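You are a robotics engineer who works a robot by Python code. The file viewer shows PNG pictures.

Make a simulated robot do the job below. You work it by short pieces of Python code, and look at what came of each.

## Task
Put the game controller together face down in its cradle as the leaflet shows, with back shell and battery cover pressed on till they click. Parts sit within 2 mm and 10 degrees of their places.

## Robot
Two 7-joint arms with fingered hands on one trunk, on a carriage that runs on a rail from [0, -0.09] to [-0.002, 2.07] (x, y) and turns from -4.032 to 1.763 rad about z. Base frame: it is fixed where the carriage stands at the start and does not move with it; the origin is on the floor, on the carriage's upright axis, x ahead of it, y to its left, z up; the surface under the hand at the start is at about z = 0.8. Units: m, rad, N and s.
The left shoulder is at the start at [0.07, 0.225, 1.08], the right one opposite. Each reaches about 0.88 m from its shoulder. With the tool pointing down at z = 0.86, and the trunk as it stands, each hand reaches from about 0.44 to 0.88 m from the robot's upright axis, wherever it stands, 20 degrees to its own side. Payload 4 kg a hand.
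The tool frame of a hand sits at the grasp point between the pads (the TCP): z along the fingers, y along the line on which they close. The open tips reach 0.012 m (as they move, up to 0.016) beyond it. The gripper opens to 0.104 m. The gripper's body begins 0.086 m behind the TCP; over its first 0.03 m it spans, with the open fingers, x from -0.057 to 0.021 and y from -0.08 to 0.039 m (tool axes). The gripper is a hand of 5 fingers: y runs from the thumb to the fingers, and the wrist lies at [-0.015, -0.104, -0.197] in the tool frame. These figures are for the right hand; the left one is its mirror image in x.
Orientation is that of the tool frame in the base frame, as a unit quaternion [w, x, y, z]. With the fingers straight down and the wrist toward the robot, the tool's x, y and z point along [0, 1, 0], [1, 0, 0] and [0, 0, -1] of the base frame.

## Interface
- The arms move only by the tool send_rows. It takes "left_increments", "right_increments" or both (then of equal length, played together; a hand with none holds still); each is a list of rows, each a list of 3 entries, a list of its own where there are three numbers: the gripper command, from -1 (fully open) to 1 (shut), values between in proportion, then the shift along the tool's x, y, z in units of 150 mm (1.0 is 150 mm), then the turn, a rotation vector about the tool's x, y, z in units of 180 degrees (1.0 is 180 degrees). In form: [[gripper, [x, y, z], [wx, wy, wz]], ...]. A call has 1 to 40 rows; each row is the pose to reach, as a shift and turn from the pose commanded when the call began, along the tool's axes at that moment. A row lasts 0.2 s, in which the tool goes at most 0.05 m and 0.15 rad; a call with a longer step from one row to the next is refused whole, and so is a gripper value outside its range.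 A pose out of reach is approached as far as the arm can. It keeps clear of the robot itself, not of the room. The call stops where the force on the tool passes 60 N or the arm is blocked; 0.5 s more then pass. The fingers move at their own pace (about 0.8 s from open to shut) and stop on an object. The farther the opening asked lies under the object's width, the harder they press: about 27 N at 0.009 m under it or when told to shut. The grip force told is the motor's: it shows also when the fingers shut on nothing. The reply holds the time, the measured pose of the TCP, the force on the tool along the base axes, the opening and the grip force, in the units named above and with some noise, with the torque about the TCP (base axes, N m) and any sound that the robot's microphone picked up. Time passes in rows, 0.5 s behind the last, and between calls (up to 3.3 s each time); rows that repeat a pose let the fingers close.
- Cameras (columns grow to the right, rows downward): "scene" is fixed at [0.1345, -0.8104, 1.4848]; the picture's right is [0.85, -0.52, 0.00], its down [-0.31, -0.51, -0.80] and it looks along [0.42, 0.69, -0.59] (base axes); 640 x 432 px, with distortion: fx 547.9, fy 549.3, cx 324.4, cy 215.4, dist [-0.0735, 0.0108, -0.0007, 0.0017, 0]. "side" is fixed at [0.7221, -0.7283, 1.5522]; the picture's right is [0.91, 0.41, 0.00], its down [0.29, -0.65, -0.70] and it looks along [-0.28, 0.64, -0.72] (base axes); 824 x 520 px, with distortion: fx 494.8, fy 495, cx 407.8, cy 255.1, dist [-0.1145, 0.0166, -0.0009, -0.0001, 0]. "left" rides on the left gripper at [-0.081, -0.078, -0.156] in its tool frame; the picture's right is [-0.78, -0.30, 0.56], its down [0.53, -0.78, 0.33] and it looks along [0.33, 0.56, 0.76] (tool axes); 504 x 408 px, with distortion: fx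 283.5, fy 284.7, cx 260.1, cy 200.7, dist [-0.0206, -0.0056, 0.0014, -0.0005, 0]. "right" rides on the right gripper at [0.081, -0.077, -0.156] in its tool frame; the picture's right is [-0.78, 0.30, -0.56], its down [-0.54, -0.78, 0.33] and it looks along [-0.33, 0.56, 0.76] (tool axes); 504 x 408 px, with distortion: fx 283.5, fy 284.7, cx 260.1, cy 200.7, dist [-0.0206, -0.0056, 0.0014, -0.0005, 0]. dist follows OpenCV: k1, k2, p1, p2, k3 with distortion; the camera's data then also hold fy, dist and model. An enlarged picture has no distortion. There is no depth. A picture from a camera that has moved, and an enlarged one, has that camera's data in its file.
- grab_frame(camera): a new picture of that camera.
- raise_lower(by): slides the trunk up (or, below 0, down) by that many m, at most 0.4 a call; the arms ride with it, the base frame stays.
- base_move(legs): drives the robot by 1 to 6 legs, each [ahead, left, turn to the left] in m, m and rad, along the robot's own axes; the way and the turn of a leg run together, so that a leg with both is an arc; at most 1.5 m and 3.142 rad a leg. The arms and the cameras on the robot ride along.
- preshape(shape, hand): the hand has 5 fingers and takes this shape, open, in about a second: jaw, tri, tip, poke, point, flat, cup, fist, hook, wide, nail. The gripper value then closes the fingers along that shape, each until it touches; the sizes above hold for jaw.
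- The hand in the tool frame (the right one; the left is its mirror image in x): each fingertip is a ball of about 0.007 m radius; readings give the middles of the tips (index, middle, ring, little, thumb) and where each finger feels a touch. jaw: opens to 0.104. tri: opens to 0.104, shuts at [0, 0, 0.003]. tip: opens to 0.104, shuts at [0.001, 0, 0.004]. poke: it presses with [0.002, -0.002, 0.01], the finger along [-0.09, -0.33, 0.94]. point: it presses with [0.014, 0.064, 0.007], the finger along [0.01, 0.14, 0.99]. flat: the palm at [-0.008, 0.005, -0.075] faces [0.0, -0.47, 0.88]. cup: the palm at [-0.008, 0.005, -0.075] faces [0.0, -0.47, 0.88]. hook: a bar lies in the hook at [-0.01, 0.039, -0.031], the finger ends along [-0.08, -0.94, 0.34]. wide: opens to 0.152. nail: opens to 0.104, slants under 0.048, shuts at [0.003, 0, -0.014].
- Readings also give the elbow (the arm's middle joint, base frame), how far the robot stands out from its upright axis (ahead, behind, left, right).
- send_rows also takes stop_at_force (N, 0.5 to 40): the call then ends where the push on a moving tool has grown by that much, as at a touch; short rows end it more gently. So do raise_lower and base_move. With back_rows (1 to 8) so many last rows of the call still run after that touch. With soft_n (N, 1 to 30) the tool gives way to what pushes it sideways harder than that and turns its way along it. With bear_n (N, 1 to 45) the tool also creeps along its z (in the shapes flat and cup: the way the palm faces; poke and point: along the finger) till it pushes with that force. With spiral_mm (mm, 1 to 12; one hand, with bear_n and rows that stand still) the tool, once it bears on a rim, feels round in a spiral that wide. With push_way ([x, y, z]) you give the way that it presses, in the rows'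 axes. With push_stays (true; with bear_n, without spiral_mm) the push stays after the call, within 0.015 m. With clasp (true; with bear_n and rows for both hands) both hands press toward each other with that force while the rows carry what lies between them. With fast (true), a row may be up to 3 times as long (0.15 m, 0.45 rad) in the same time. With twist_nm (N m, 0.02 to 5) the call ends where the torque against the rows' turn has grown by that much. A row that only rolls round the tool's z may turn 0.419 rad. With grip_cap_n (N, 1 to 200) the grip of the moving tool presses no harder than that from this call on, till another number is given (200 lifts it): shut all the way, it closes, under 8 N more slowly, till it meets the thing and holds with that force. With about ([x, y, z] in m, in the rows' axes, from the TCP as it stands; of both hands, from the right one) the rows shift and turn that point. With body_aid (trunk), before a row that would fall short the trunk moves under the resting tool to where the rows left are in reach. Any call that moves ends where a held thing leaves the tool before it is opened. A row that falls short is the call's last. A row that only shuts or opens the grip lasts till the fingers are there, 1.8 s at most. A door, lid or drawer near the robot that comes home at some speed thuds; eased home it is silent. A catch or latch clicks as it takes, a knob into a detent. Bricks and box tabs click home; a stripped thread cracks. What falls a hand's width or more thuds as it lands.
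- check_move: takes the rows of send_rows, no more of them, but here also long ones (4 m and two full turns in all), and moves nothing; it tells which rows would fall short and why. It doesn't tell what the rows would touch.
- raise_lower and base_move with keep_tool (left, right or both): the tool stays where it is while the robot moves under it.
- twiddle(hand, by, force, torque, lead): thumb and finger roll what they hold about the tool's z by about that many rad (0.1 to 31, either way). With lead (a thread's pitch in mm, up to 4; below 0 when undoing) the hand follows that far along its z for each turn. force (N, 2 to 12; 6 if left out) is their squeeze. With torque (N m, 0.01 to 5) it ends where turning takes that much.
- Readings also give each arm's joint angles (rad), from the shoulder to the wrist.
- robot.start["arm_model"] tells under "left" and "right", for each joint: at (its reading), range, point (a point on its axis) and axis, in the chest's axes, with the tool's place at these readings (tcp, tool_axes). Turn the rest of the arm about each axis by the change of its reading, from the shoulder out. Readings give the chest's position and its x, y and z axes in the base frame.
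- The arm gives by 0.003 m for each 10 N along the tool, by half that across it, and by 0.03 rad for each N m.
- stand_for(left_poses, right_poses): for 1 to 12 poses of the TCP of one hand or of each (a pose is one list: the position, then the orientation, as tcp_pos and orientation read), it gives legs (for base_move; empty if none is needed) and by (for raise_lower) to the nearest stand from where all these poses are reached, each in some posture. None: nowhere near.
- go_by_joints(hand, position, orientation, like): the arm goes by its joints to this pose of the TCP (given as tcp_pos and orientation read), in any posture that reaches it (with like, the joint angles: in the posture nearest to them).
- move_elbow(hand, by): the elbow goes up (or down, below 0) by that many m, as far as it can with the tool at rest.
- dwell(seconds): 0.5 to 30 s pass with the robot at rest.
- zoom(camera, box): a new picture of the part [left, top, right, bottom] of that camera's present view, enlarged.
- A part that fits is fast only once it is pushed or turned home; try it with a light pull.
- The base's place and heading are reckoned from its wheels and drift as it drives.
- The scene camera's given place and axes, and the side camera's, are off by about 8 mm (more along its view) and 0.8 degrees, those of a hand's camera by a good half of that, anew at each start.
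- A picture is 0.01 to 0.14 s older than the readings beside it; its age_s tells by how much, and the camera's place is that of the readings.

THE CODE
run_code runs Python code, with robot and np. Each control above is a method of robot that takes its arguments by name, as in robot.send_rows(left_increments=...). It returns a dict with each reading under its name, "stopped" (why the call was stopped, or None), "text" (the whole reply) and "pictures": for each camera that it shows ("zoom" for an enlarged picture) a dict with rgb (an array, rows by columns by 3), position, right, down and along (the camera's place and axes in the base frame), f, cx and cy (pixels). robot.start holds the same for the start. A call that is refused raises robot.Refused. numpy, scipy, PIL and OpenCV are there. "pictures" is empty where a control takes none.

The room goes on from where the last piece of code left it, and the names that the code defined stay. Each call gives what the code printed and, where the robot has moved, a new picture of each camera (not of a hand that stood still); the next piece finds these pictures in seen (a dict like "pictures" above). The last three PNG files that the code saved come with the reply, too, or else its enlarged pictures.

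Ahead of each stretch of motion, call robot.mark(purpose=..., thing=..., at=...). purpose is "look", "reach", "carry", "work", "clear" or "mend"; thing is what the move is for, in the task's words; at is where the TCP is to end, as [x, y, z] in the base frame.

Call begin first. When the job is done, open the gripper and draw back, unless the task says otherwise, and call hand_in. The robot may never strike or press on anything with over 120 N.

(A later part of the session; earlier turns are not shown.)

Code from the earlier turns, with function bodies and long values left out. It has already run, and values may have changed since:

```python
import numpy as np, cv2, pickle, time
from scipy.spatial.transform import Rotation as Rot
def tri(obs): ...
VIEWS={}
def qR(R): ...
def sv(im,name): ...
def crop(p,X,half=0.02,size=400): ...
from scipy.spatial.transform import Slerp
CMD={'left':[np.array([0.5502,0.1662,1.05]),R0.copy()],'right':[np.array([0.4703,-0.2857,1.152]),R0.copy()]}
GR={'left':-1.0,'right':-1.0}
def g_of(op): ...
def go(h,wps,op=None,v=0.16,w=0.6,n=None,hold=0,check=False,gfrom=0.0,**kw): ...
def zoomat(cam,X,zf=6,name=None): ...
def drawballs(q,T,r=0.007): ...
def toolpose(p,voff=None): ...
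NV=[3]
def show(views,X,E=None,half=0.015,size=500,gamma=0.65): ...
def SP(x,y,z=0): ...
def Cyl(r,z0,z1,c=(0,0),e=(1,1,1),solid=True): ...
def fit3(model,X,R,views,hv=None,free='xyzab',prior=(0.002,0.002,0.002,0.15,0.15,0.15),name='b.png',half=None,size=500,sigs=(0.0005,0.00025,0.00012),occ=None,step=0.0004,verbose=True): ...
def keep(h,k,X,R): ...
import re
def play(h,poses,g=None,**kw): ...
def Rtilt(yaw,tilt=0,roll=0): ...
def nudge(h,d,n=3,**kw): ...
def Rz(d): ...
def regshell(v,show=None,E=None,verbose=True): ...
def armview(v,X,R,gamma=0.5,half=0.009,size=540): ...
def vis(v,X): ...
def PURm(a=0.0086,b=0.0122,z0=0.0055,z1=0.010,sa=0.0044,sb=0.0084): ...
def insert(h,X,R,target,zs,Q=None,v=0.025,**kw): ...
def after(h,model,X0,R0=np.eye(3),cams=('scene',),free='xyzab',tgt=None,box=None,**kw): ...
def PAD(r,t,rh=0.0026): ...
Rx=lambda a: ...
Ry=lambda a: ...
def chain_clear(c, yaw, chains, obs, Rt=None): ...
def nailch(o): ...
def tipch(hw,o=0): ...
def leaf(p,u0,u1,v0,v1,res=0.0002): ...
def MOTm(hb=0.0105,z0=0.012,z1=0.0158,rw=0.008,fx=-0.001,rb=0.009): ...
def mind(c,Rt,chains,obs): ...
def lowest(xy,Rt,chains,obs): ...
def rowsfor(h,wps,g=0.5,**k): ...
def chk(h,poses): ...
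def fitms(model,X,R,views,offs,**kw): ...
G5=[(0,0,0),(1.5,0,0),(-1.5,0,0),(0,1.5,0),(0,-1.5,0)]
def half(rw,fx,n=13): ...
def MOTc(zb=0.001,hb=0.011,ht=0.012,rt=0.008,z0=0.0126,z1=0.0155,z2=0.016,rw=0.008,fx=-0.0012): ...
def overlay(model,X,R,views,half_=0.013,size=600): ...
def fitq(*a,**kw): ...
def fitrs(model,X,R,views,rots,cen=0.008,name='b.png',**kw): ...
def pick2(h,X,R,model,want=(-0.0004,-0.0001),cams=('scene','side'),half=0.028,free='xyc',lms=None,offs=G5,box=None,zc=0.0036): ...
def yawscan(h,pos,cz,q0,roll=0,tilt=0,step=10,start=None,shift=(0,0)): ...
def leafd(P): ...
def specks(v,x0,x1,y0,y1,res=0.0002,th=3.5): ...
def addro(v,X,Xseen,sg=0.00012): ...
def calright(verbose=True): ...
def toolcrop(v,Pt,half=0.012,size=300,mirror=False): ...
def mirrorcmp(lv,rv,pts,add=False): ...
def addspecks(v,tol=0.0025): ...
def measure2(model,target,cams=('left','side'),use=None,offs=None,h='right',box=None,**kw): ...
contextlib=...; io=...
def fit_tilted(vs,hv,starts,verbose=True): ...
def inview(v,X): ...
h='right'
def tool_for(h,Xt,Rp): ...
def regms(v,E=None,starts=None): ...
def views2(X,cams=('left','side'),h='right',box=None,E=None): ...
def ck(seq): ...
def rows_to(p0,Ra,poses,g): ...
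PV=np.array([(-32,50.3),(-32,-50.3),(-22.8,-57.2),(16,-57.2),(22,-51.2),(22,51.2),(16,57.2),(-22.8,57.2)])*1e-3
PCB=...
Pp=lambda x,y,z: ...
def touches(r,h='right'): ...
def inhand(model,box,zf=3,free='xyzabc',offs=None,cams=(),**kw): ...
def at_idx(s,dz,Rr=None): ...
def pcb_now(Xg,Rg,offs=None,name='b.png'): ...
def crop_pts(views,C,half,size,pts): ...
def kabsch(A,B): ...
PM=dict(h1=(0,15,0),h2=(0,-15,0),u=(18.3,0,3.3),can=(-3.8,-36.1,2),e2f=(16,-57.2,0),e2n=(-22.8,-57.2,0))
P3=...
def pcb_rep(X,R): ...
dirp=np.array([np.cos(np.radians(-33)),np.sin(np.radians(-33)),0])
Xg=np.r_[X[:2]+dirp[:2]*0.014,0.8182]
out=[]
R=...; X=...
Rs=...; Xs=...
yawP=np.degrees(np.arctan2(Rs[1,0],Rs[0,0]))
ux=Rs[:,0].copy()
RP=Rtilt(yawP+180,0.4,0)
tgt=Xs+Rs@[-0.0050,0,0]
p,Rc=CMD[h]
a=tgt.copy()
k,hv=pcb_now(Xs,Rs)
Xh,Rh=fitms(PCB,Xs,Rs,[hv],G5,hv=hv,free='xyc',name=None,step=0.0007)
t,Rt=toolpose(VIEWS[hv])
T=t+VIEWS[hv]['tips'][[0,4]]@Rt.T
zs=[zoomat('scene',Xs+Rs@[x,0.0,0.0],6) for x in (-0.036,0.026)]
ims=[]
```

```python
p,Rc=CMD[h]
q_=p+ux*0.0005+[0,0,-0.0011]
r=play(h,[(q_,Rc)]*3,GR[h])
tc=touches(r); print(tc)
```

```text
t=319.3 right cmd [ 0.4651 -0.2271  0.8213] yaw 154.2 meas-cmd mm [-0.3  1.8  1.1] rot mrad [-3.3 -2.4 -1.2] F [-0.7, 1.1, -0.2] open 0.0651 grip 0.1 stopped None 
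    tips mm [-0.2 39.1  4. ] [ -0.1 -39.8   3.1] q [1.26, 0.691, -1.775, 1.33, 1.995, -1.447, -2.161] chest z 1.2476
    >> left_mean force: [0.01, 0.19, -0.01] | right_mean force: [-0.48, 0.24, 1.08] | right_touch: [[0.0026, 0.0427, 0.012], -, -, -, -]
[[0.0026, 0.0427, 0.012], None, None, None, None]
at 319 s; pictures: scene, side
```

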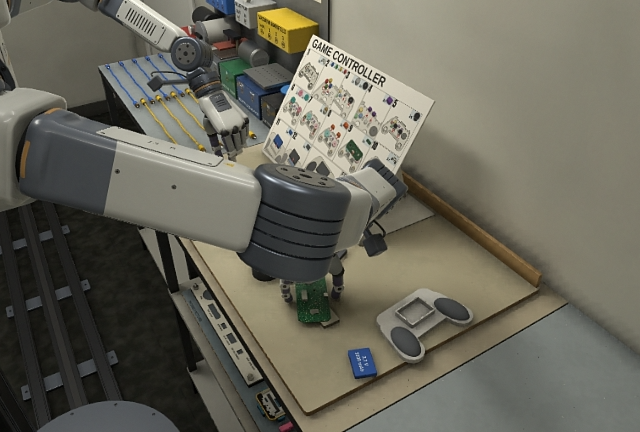

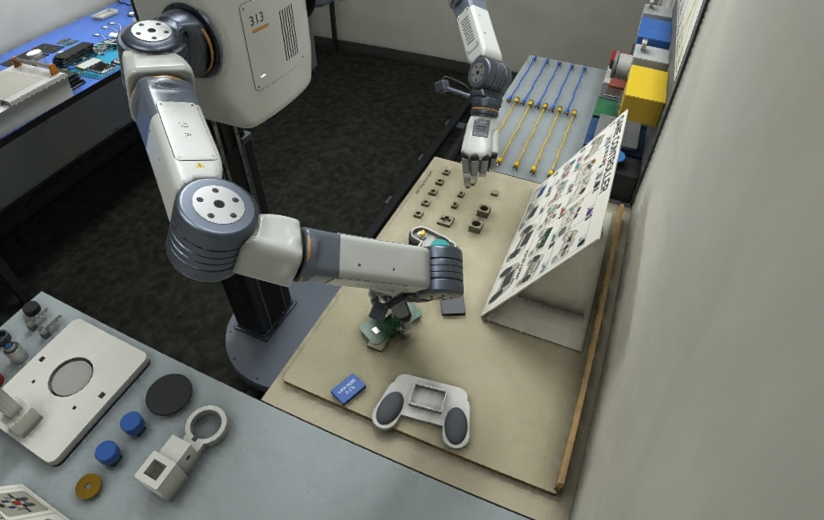

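```python
p,Rc=CMD[h]; q_=p+[0,0,0.0004]
r=play(h,[(q_,Rc)]*3,[g_of(0.058),g_of(0.044),g_of(0.044)],grip_cap_n=3.0)
k,hv=pcb_now(Xs,Rs)
X2,R2=fit3(PCB,Xs,Rs,['scene'+str(k),'side'+str(k)],hv=hv,free='xyzabc',name=None,step=0.0007); print('moved',((X2-Xs)*1e3).round(2),Rot.from_matrix(R2).as_euler('ZYX',degrees=True).round(1))
Xh,Rh=fitms(PCB,X2,R2,[hv],G5,hv=hv,free='xyc',name=None,step=0.0007); print('seen-stereo',((Xh-X2)*1e3).round(2)); pcb_rep(Xh,Rh); keep(h,k,Xh,Rh)
t,Rt=toolpose(VIEWS[hv]); T=t+VIEWS[hv]['tips'][[0,4]]@Rt.T
print([((t+Rt@np.array(c)-Xh)@Rh*1e3).round(1) for c in touches(r) if c is not None])
zs=[zoomat('scene',Xs+Rs@[x,0.0,0.0],6) for x in (-0.036,0.026)]
sv(np.hstack([show([q],c,half=0.016,size=600) for q,c in ((zs[0],Xs+Rs@[-0.035,0,0]),(zs[1],Xs+Rs@[0.025,0,0]),(VIEWS[hv],Xh+Rh@[-0.035,0,0]))]),'b.png')
```

```text
t=320.7 right cmd [ 0.4651 -0.2271  0.8217] yaw 154.2 meas-cmd mm [-0.7  1.9  1.1] rot mrad [-2.7  0.3 -1.2] F [-0.8, -0.1, 0.3] open 0.0508 grip 3.3 stopped None 
    tips mm [-0.7 32.5  3.4] [ -0.8 -33.2   3.1] q [1.262, 0.691, -1.775, 1.33, 1.995, -1.447, -2.161] chest z 1.2476
    >> left_mean force: [0.03, 0.18, 0.03] | right_mean force: [-0.45, 0.26, 1.34] | right_touch: [[0.0008, 0.0313, 0.0068], -, -, -, [-0.0006, -0.0259, 0.0027]]
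fit X [ 0.4682 -0.2287  0.8181] axis [0.007 0.013 1.   ] tilt 0.8 yaw -25.7 scores [(565, 2.08), (464, 2.28)]
moved [-0.97  0.42 -0.36] [-25.7   0.1  -0.8]
[(2.48, [0.2, 1.4, 0.0]), (2.47, [0.2, 1.4, 0.0]), (2.47, [0.2, 1.4, 0.0]), (2.47, [0.2, 1.4, 0.0]), (2.47, [0.2, 1.4, 0.0])]
fit X [ 0.4683 -0.2272  0.8181] axis [0.007 0.013 1.   ] tilt 0.8 yaw -25.6 scores [(506, 2.47)]
seen-stereo [0.17 1.42 0.  ]
euler [-25.6   0.1  -0.8] COM [ 0.4634 -0.2249  0.8181] tips [[-36.8   0.8   1.1]
 [ 28.8   0.6   2. ]]
bottom heights [6.2 7.6 7.7 7.7 7.6 6.1 6.  6. ]
[array([-35.6,  -0.7,  -2.3]), array([21.5,  0.4,  2.4])]
at 321 s; pictures: scene, right, side, a.png, b.png
```

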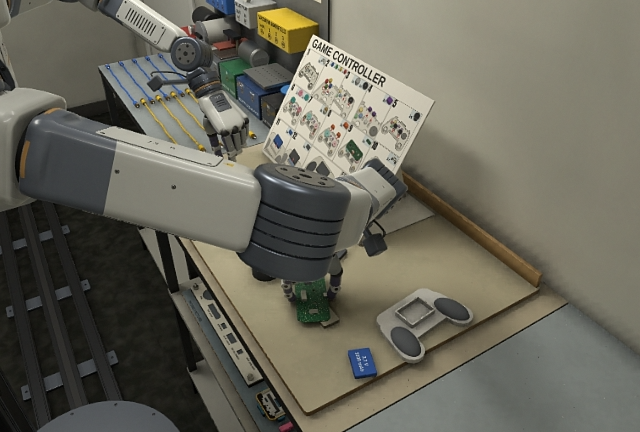

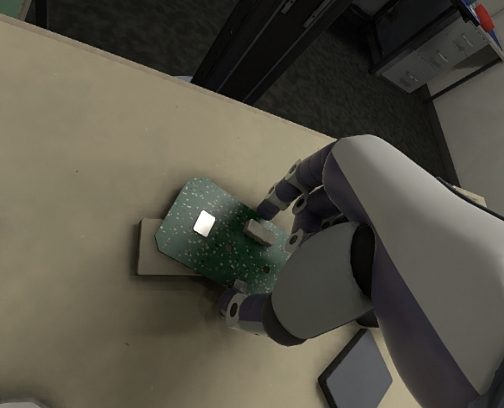

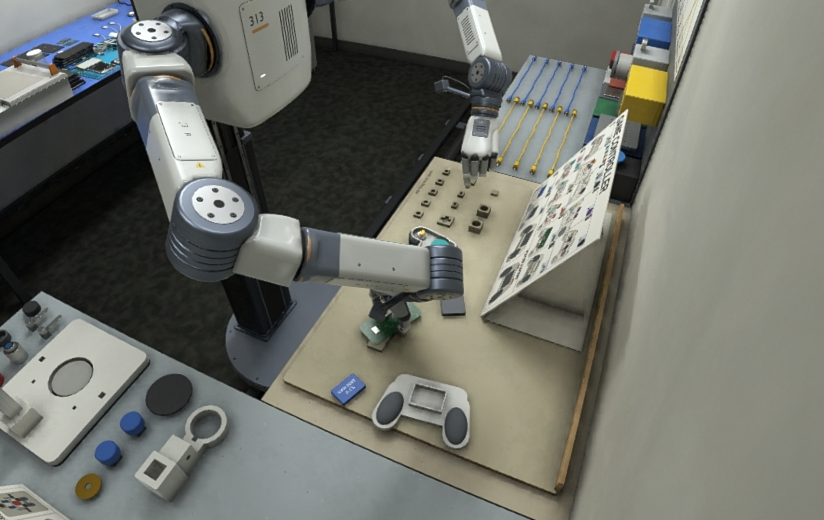

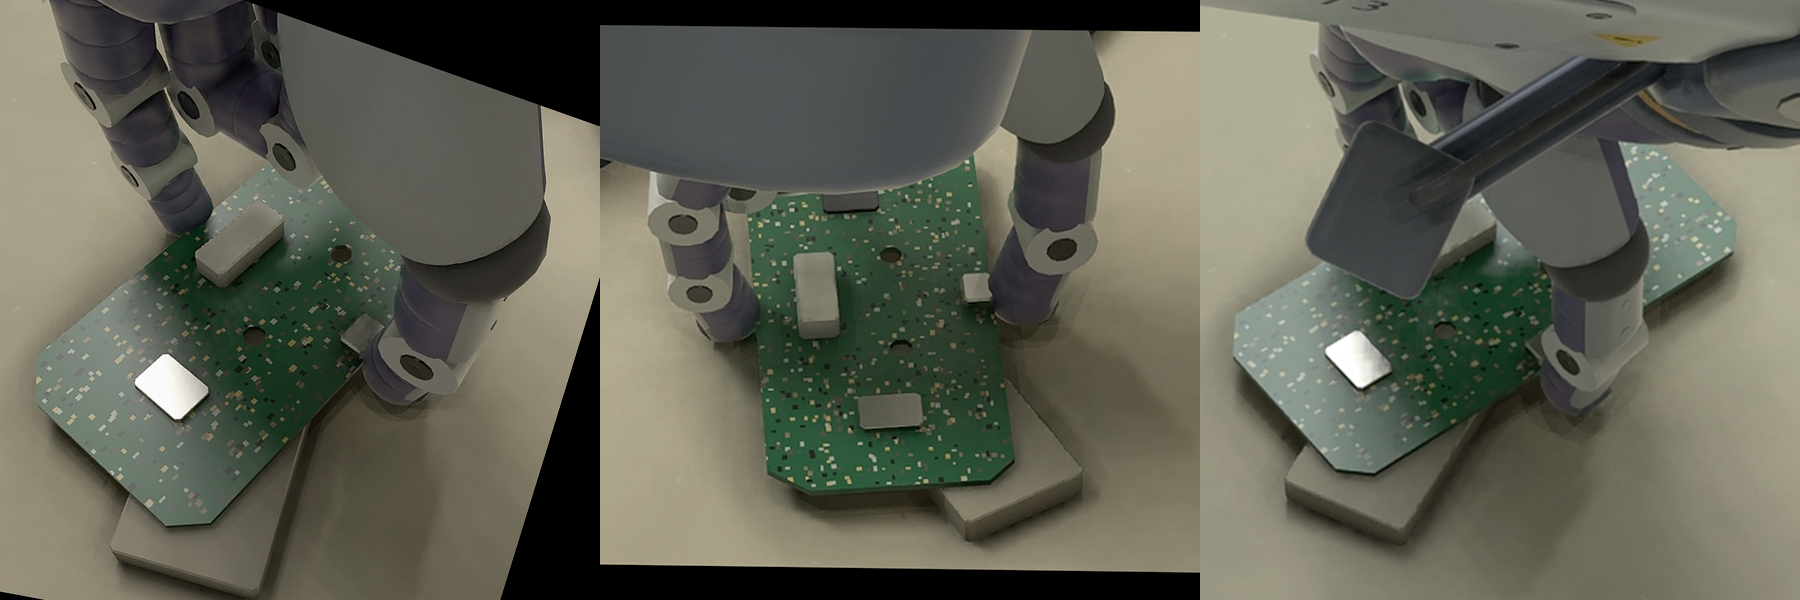

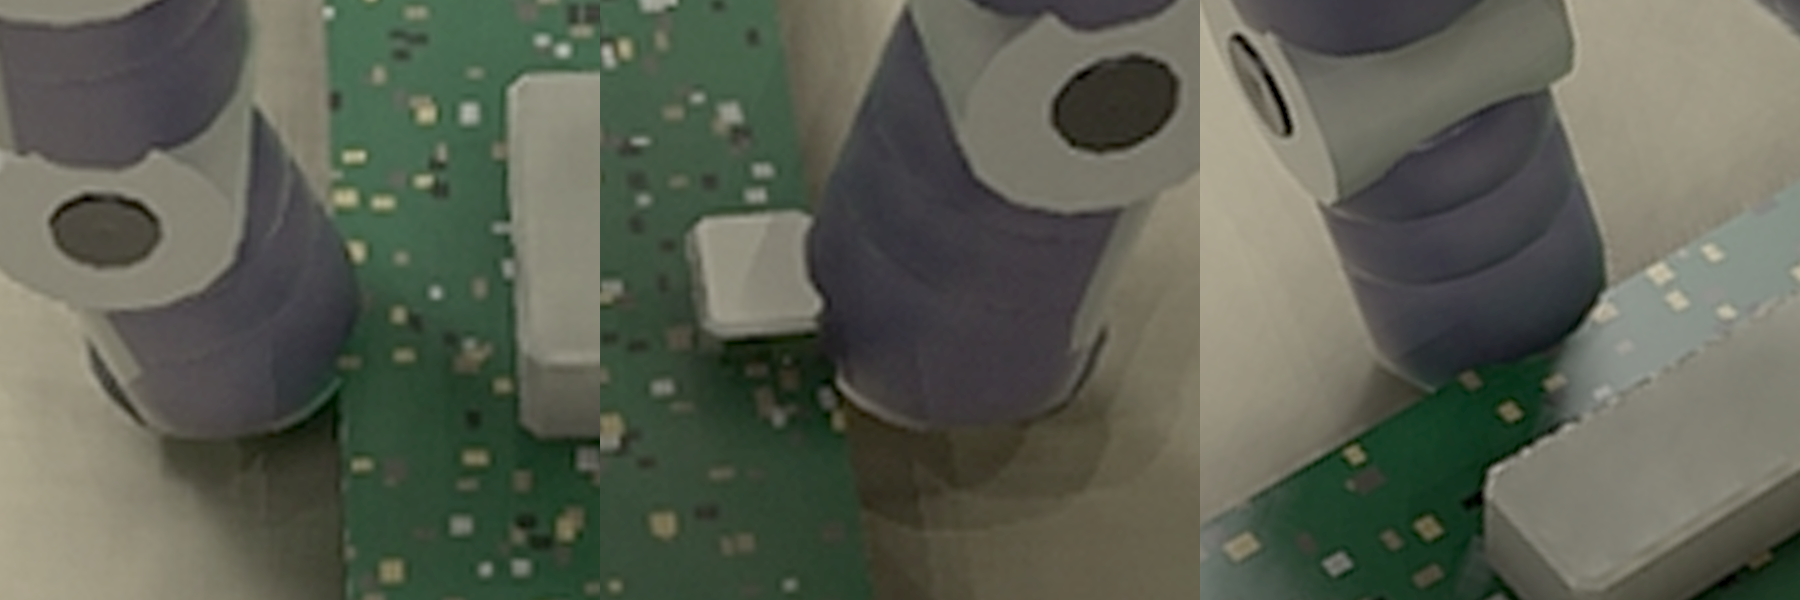

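```python
p,Rc=CMD[h]
robot.mark(purpose='carry',thing='circuit board onto its two posts',at=[0.473,-0.064,0.853])
r=play(h,[(p+[0,0,z*1e-3],Rc) for z in (0.7,2.5,5,8)],GR[h])
X,R=inhand(PCB,[140,150,320,340],size=800,step=0.0007,half=0.062,cams=('scene','side'),offs=[(0,0,0),(0,0,-2),(0,0,-7)])
```

```text
t=321.8 right cmd [ 0.4651 -0.2271  0.8297] yaw 154.2 meas-cmd mm [-0.1  0.8  1.2] rot mrad [-2.2 -4.1 -1.2] F [-0.3, 0.7, 0.2] open 0.0504 grip 3.0 stopped None 
    tips mm [-0.7 32.5  3.4] [ -0.8 -33.2   3.1] q [1.272, 0.7, -1.768, 1.349, 1.995, -1.456, -2.147] chest z 1.2476
    >> right_touch: [[-0.0001, 0.0273, 0.0039], -, -, -, [0.0001, -0.0272, 0.0026]]
[(2.06, [-0.1, 0.1, -0.2]), (2.05, [-0.1, 0.1, -0.2]), (1.57, [0.2, -0.1, -3.5])]
fit X [ 0.4687 -0.2278  0.8258] axis [-0.016  0.004  1.   ] tilt 1.0 yaw -25.8 scores [(508, 2.46), (565, 2.05), (463, 1.61)]
in tool [-0.06 -4.23  5.  ] change [-0.01  0.11  0.16] turn deg (tool axes) [ 0.76 -0.89  0.28]
pose [ 0.4687 -0.2278  0.8258] [-25.8  -0.9   0.2] tips in part [[-36.7   0.6   1.7]
 [ 29.    0.8   1.8]] touch [array([-31.5,   0. ,   1.2]), array([23. , -0.1,  2.3])]
at 322 s; pictures: scene, right, side
```

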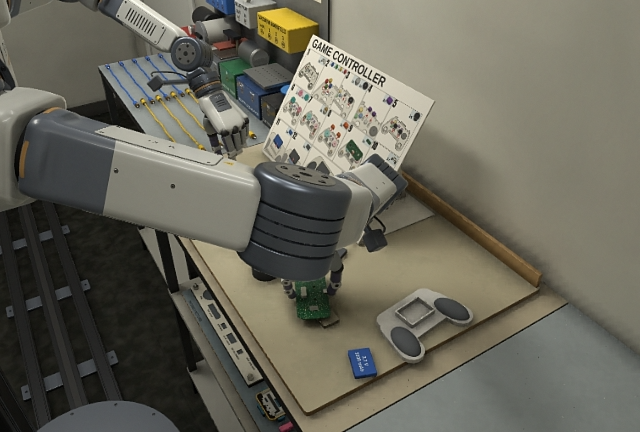

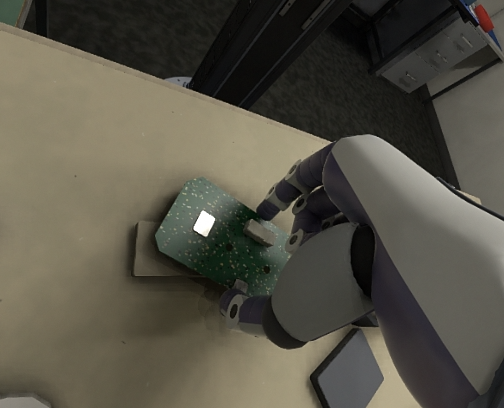

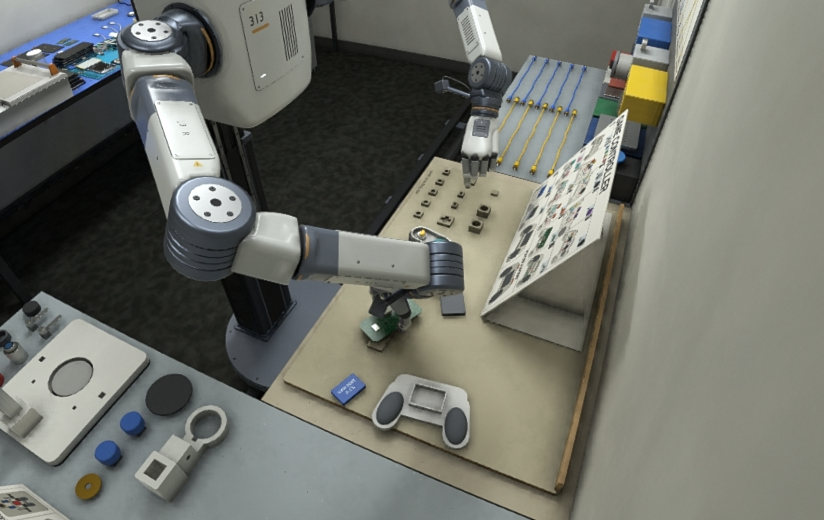

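```python
GP=SP(-2,0,11.1)
pt,Rn=tool_for(h,GP+[0,0,0.0125],np.eye(3))
p,Rc=CMD[h]; sl=Slerp([0,1],Rot.from_matrix([Rc,Rn]))
W=[([p[0],p[1]+0.003,0.852],Rc,0.4),([0.467,-0.195,0.867],sl(0.2).as_matrix(),0.4),([0.472,-0.10,0.868],sl(0.85).as_matrix()),(pt+[0,0,0.007],Rn,0.45),(pt,Rn,0.45)]
r=go(h,W,v=0.12,w=0.4,hold=1,check=True)
X,R=measure2(PCB,GP,cams=('left','side','scene'),free='xyzabc',box=[110,20,420,408],size=480,step=0.0007,offs=[(0,0,0),(0,0,-1)])
print(Rot.from_matrix(R).as_euler('xyz',degrees=True).round(2))
```

```text
t=325.0 right cmd [ 0.4737 -0.0638  0.8564] yaw -179.9 meas-cmd mm [-0.5  1.2 -0.8] rot mrad [-3.3 -0.9 -1. ] F [-0.5, 0.9, -0.5] open 0.0504 grip 3.0 stopped None 
    tips mm [-0.7 32.5  3.4] [ -0.8 -33.2   3.1] q [1.319, 0.236, -1.777, 1.164, 1.965, -1.634, -2.239] chest z 1.2471
    >> right_touch: [[-0.0006, 0.0269, 0.0042], -, -, -, [-0.0001, -0.0269, 0.0026]]
right135 edges 318 / 398 med err 0.09 x [-0.43  0.27  0.05  0.11 -0.88  0.33] tcp [ 0.4734 -0.0634  0.8558]
left135 edges 477 / 582 med err 0.10 x [ 0.66 -0.08  2.83 -0.7   0.2   0.28] tcp [0.4767 0.1583 0.8874]
side135 edges 389 / 507 med err 0.11 x [ 0.21 -0.15 -2.3 ] 
scene135 edges 472 / 592 med err 0.09 x [ 0.11 -0.12 -0.31] 
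[(2.02, [0.2, 0.1, 0.4]), (2.02, [0.2, 0.1, 0.4])]
fit X [ 0.4778 -0.0633  0.8512] axis [ 0.    -0.017  1.   ] tilt 1.0 yaw -0.3 scores [(508, 2.57), (544, 1.44), (523, 2.02), (494, 2.11)]
view 135 part - target mm [-0.13  0.45 12.35] in tool [-0.15 -4.43  4.6 ] tcp-cmd [-0.33  0.37 -0.54]
[ 0.96  0.01 -0.28]
at 325 s; pictures: scene, right, side, b.png
```

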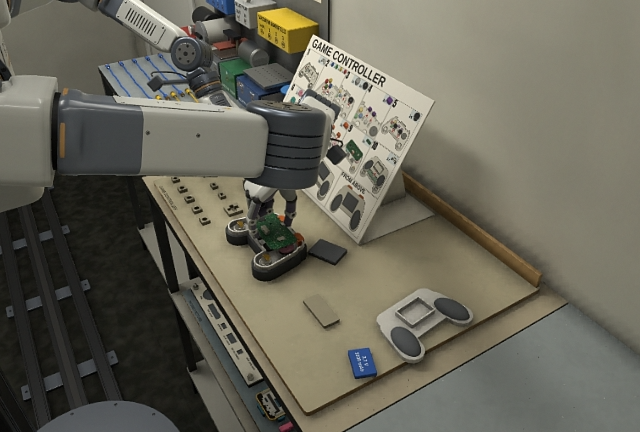

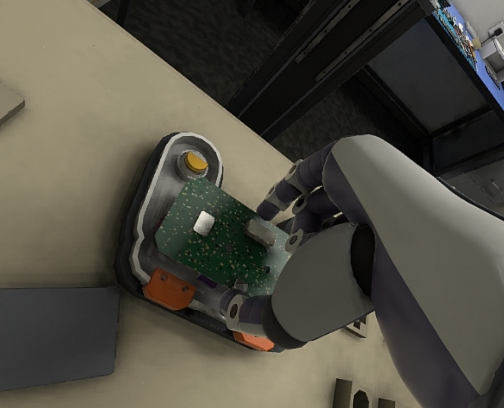

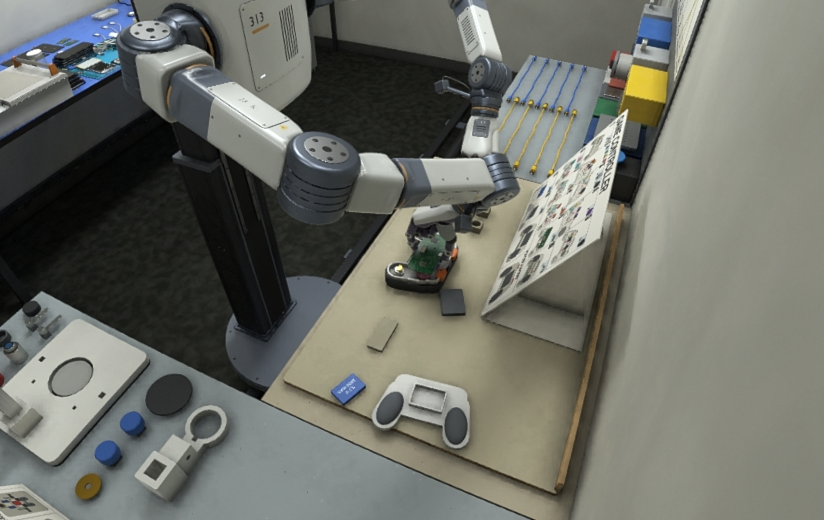

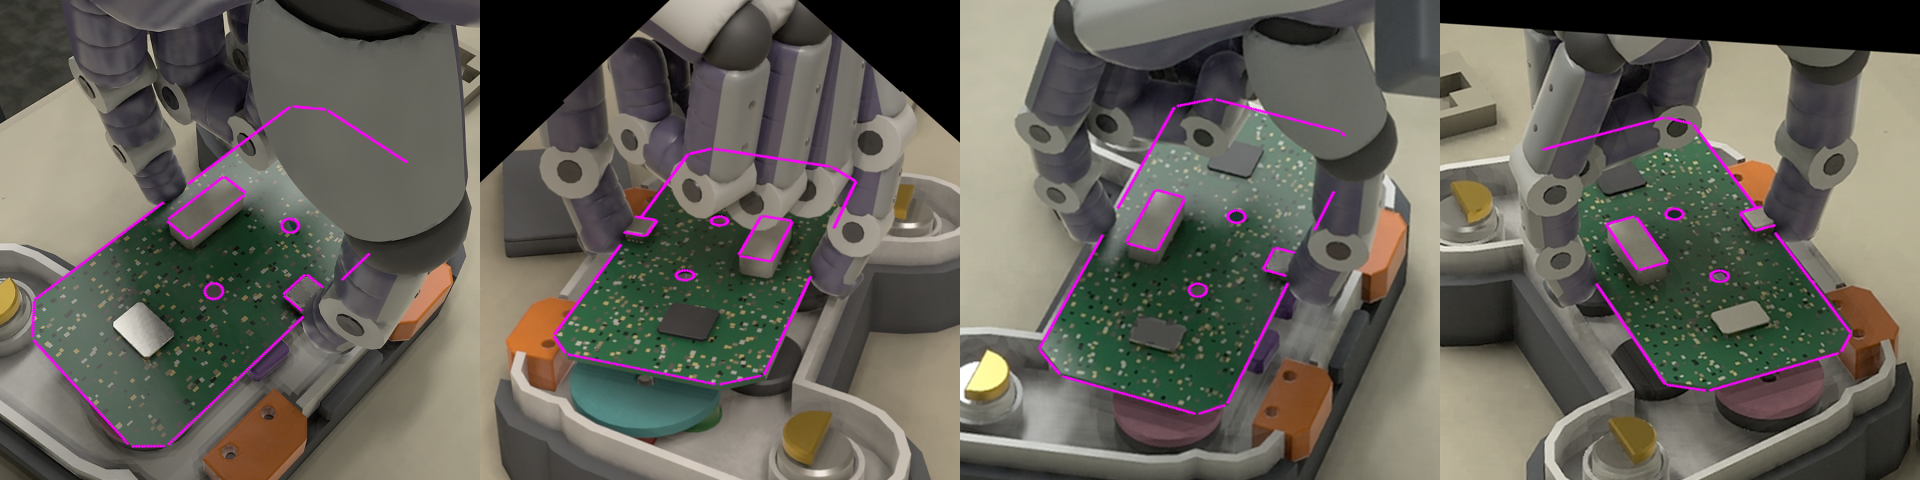

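```python
for s in (1,-1):
    M=[Cyl(0.0018,0.0095,0.016,e=(0,1,1)),Cyl(0.003,0,0.0095,e=(0,1,1))]
    Xp,_=fit3(M,SP(-2,15*s,0),np.eye(3),['sceneD','sideD','left122','left112'],free='xyz',name='a.png' if s>0 else 'c.png',size=400,verbose=False); print('post',((Xp-SP(-2,15*s,0))*1e3).round(2))
vs=['right135','left135','side135','scene135']
for s in (1,-1):
    M=[Cyl(0.0024,-0.0001,0,e=(0,1,0),solid=False)]
    Xo,_=fit3(M,X+R@[0,0.015*s,0],R,vs,free='xyz',name='b.png',size=400,verbose=False,sigs=(0.00025,0.00012)); print('hole',((Xo-SP(-2,15*s,11.1))*1e3).round(2))
```

```text
post [-0.39  0.01  0.31]
post [0.2  0.14 0.01]
hole [-0.06  0.28 12.9 ]
hole [ 0.13  0.3  12.83]
at 325 s; pictures: a.png, c.png, b.png
```

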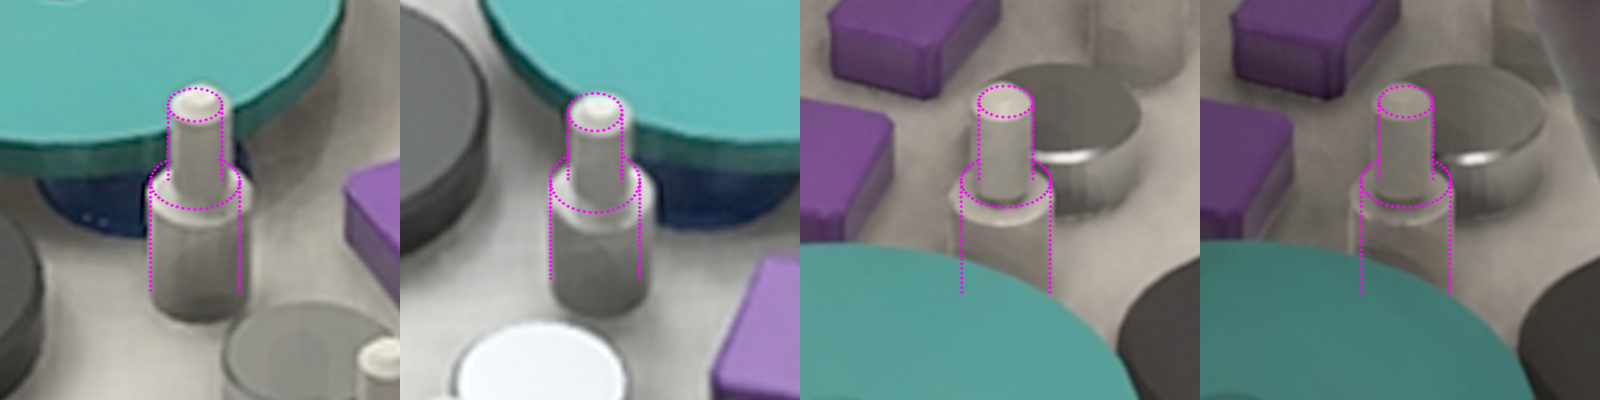

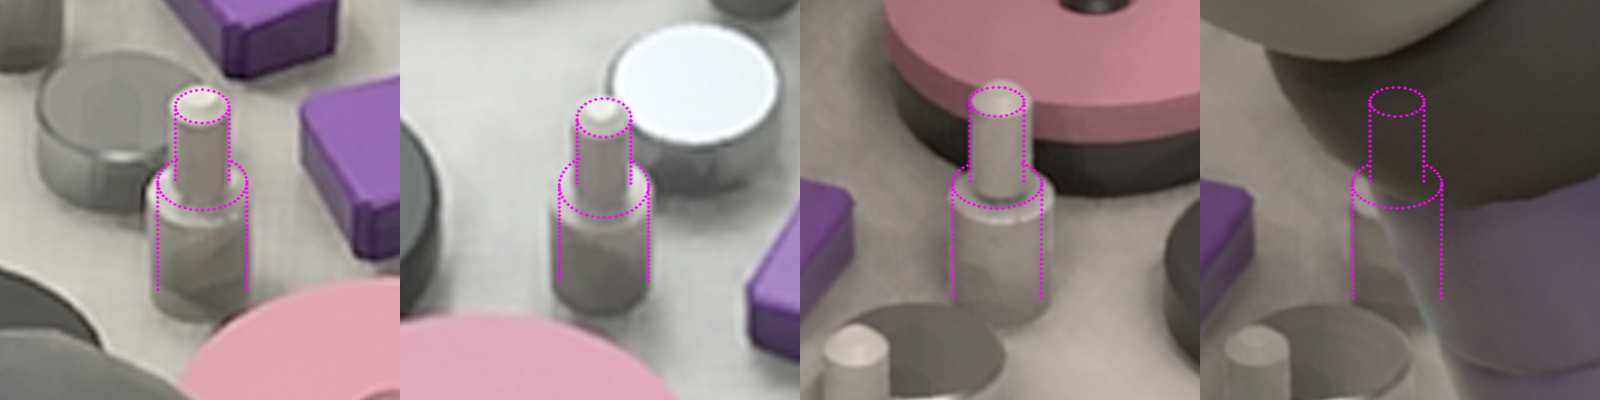

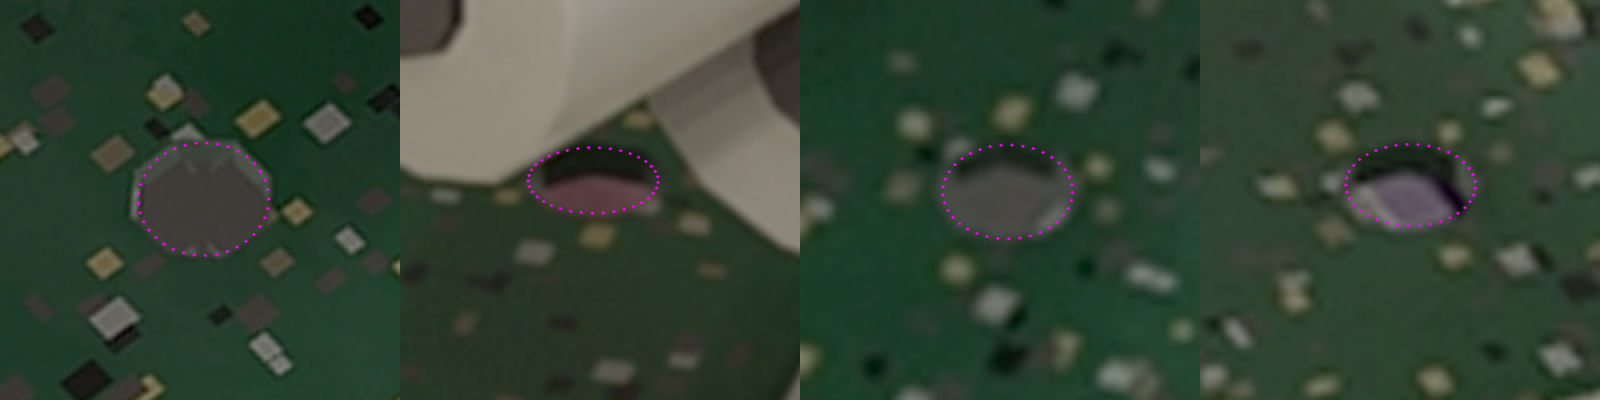

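```python
Xc=X+[0.00015,-0.00015,0.0004]
Q=Ry(-1.5)@R.T
r=insert(h,Xc,R,GP,[0.0105,0.0076],Q=Q,v=0.012,stop_at_force=2)
X,R=measure2(PCB,GP,cams=('side','scene'),free='xyzabc',box=[110,100,380,380],size=600,step=0.0007)
print(Rot.from_matrix(R).as_euler('xyz',degrees=True).round(2))
def holes(X,R,k):
    vs=[c+str(k) for c in ('right','side','scene')]; out=[]
    for s in (1,-1):
        Xo,_=fit3([Cyl(0.00245,-0.0001,0,e=(0,1,0),solid=False)],X+R@[0,0.015*s,0],R,vs,free='xyz',name='a.png' if s>0 else 'c.png',size=400,verbose=False,sigs=(0.00025,0.00012)); out.append((Xo-SP(-2,15*s,11.1))*1e3); print('hole',out[-1].round(2))
    return np.array(out)
hh_=holes(X,R,NV[0]-1)
```

```text
t=326.2 right cmd [ 0.4736 -0.0641  0.8511] yaw -179.7 meas-cmd mm [0.  1.2 1.5] rot mrad [-0.6 -0.   2.7] F [0.9, -0.2, 0.3] open 0.0501 grip 3.3 stopped None 
    tips mm [-0.7 32.5  3.4] [ -0.8 -33.2   3.1] q [1.321, 0.236, -1.785, 1.185, 1.939, -1.616, -2.222] chest z 1.2471
    >> right_touch: [[0.0, 0.0277, 0.005], -, -, -, [0.0002, -0.0268, 0.0033]]
right136 edges 332 / 421 med err 0.08 x [-0.38  0.03  1.21 -0.44 -0.79 -0.62] tcp [ 0.4731 -0.0637  0.852 ]
side136 edges 385 / 490 med err 0.11 x [ 0.22 -0.17 -2.45] 
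scene136 edges 478 / 580 med err 0.08 x [ 0.1  -0.14 -0.69] 
fit X [ 0.4776 -0.0637  0.8473] axis [-0.025 -0.002  1.   ] tilt 1.5 yaw 0.1 scores [(508, 2.38), (511, 1.9), (495, 2.06)]
view 136 part - target mm [-0.3   0.11  8.46] in tool [-0.13 -4.43  4.74] tcp-cmd [-0.47  0.33  0.85]
[ 0.11 -1.46  0.14]
hole [-0.36 -0.02  8.78]
hole [-0.04  0.19  8.97]
at 326 s; pictures: scene, right, side, b.png, a.png, c.png
```

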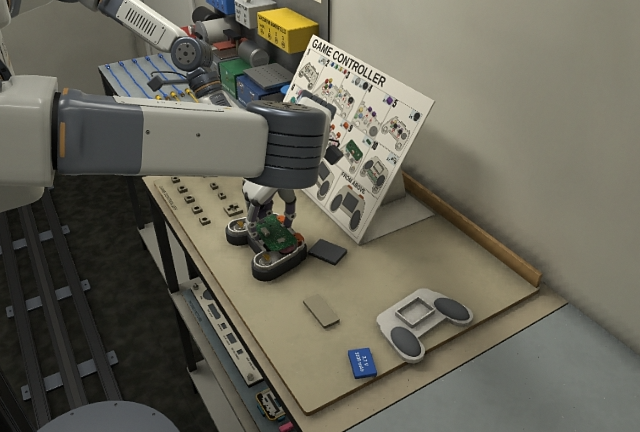

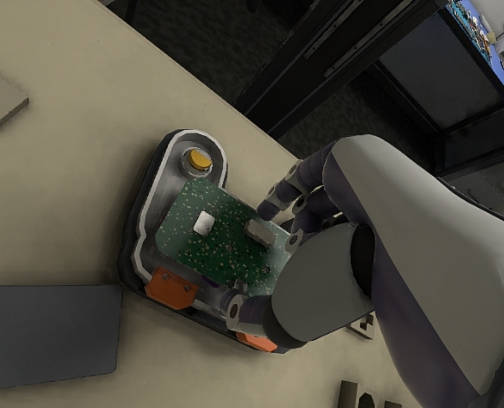

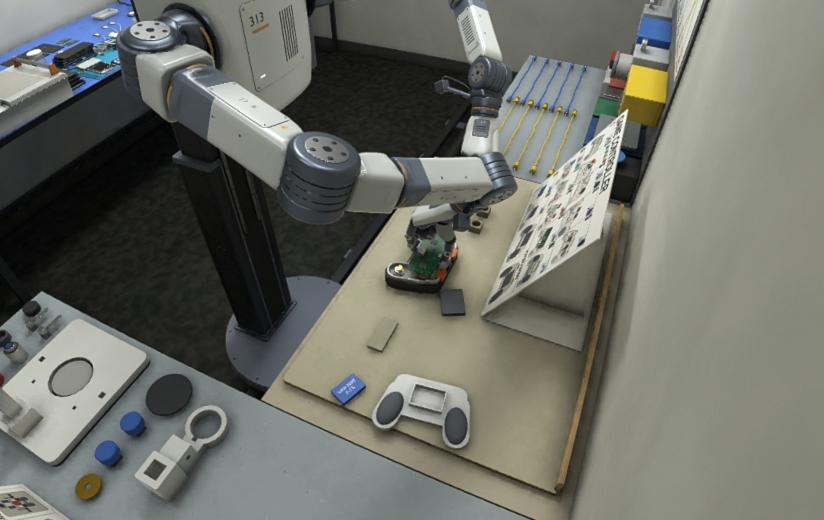

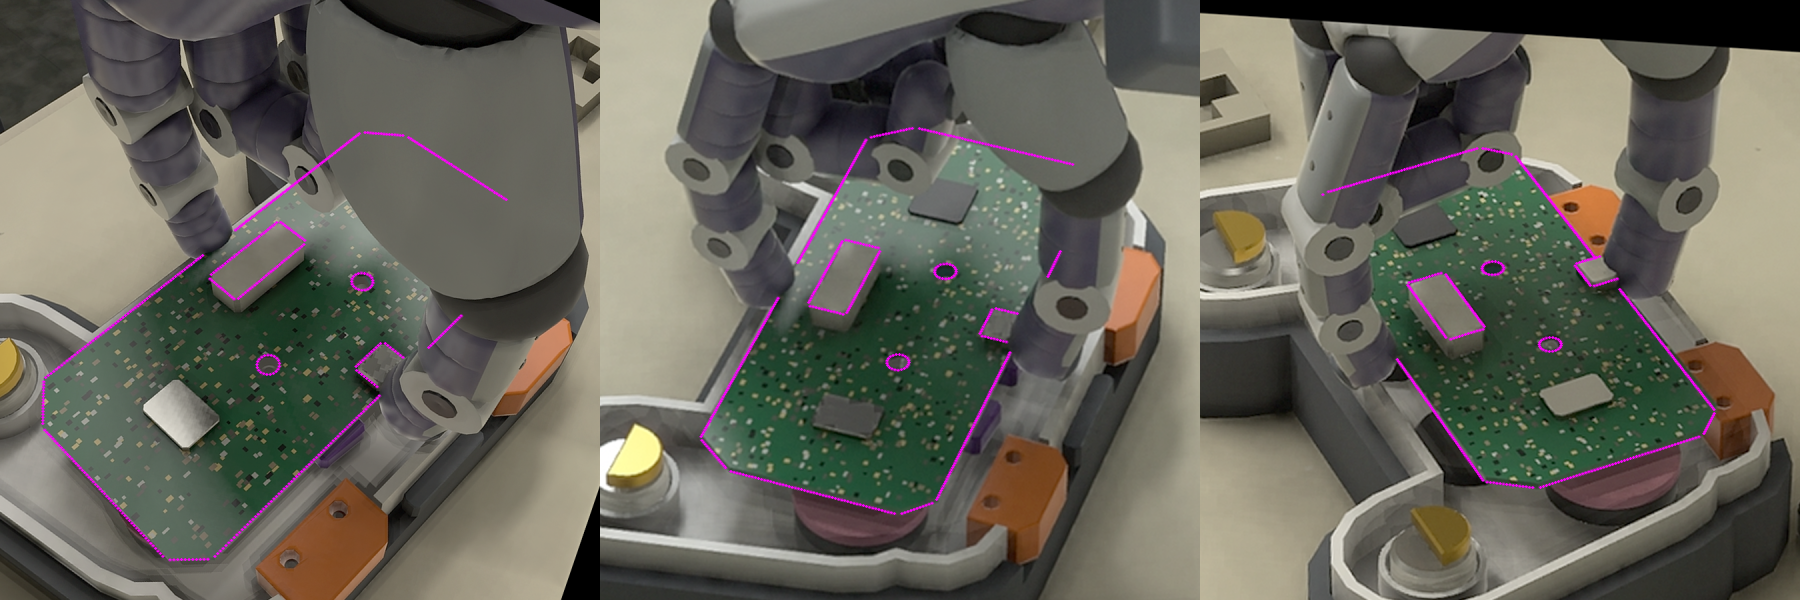

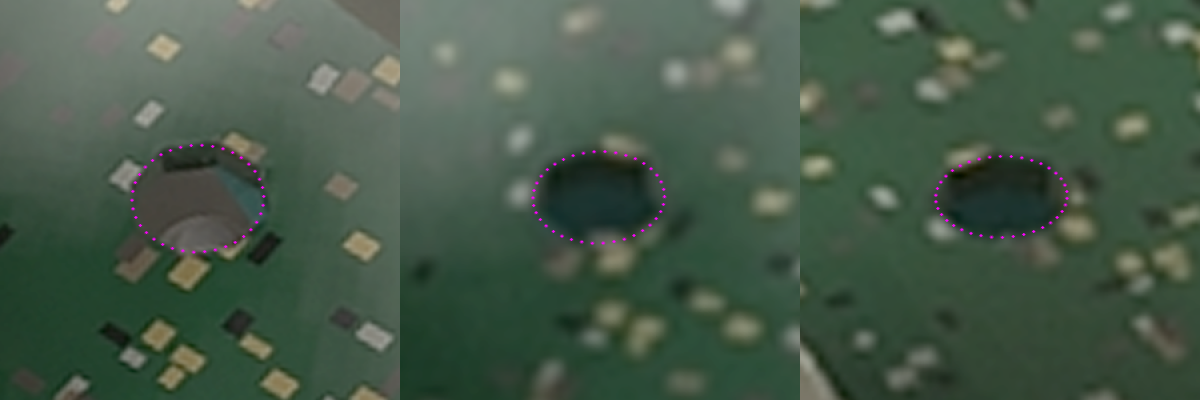

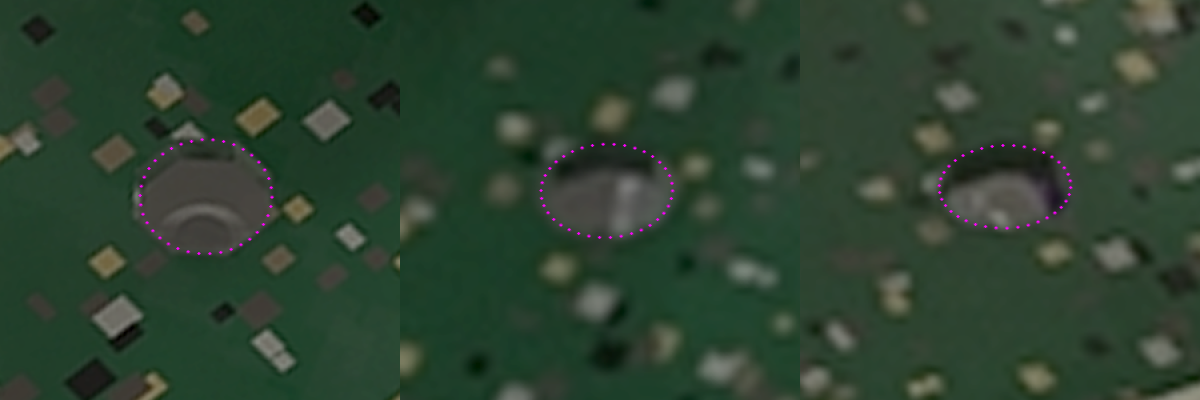

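```python
r=nudge(h,(-0.35,-0.05,-0.9),n=3)
print(touches(r))
r=play(h,[tuple(CMD[h])]*1,g_of(0.060))
k,hv,vs=views2(GP,cams=('side','scene'),box=[110,100,380,380])
X,R=fitms(PCB,GP,np.eye(3),vs,[(0,0,0),(0,0,3),(0,0,6)],hv=hv,free='xyzabc',size=600,step=0.0007)
print(((X-GP)*1e3).round(2),Rot.from_matrix(R).as_euler('xyz',degrees=True).round(2))
sv(show(vs,SP(-5,0,11),half=0.04,size=600,gamma=0.7),'a.png')
```

```text
t=327.1 right cmd [ 0.4732 -0.0641  0.8502] yaw -179.7 meas-cmd mm [-0.4  1.1  0.4] rot mrad [-2.   1.4  2.7] F [0.4, 0.2, 2.5] open 0.0499 grip 2.8 stopped None 
    tips mm [-0.1 32.3  4.2] [ -0.8 -33.2   3.1] q [1.318, 0.236, -1.785, 1.183, 1.939, -1.616, -2.224] chest z 1.2471
    >> right_touch: [[-0.0008, 0.0293, 0.0062], -, -, -, [0.0, -0.0278, 0.0035]]
[[-0.0008, 0.0293, 0.0062], None, None, None, [0.0, -0.0278, 0.0035]]
t=328.3 right cmd [ 0.4732 -0.0641  0.8502] yaw -179.7 meas-cmd mm [-1.   0.7  0.2] rot mrad [-4.8  1.4  2.7] F [-0.5, 0.5, 0.1] open 0.0599 grip 0.1 stopped None 
    tips mm [ 0.  36.6  3.2] [  0.1 -37.9   3.9] q [1.318, 0.236, -1.785, 1.187, 1.936, -1.613, -2.22] chest z 1.2471
    >> left_mean force: [0.02, 0.14, -0.04] | right_mean force: [-0.02, -0.07, 1.3] | right_touch: [-, -, -, -, [-0.001, -0.0424, 0.0112]]
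right137 edges 384 / 466 med err 0.08 x [-0.01  0.02  2.45  0.06 -0.9  -0.14] tcp [ 0.4723 -0.0642  0.8504]
side137 edges 388 / 496 med err 0.11 x [ 0.21 -0.17 -2.7 ] 
scene137 edges 487 / 587 med err 0.09 x [ 0.09 -0.15 -0.99] 
[(2.07, [-0.2, -0.1, -1.2]), (1.69, [0.3, -0.1, -0.3]), (1.38, [1.2, -0.6, 6.7])]
fit X [ 0.4778 -0.0638  0.8377] axis [-0.013 -0.017  1.   ] tilt 1.2 yaw -0.5 scores [(579, 2.46), (580, 1.85), (558, 1.88)]
[-0.15 -0.07 -1.17] [ 0.98 -0.72 -0.53]
at 328 s; pictures: scene, right, side, b.png, a.png
```

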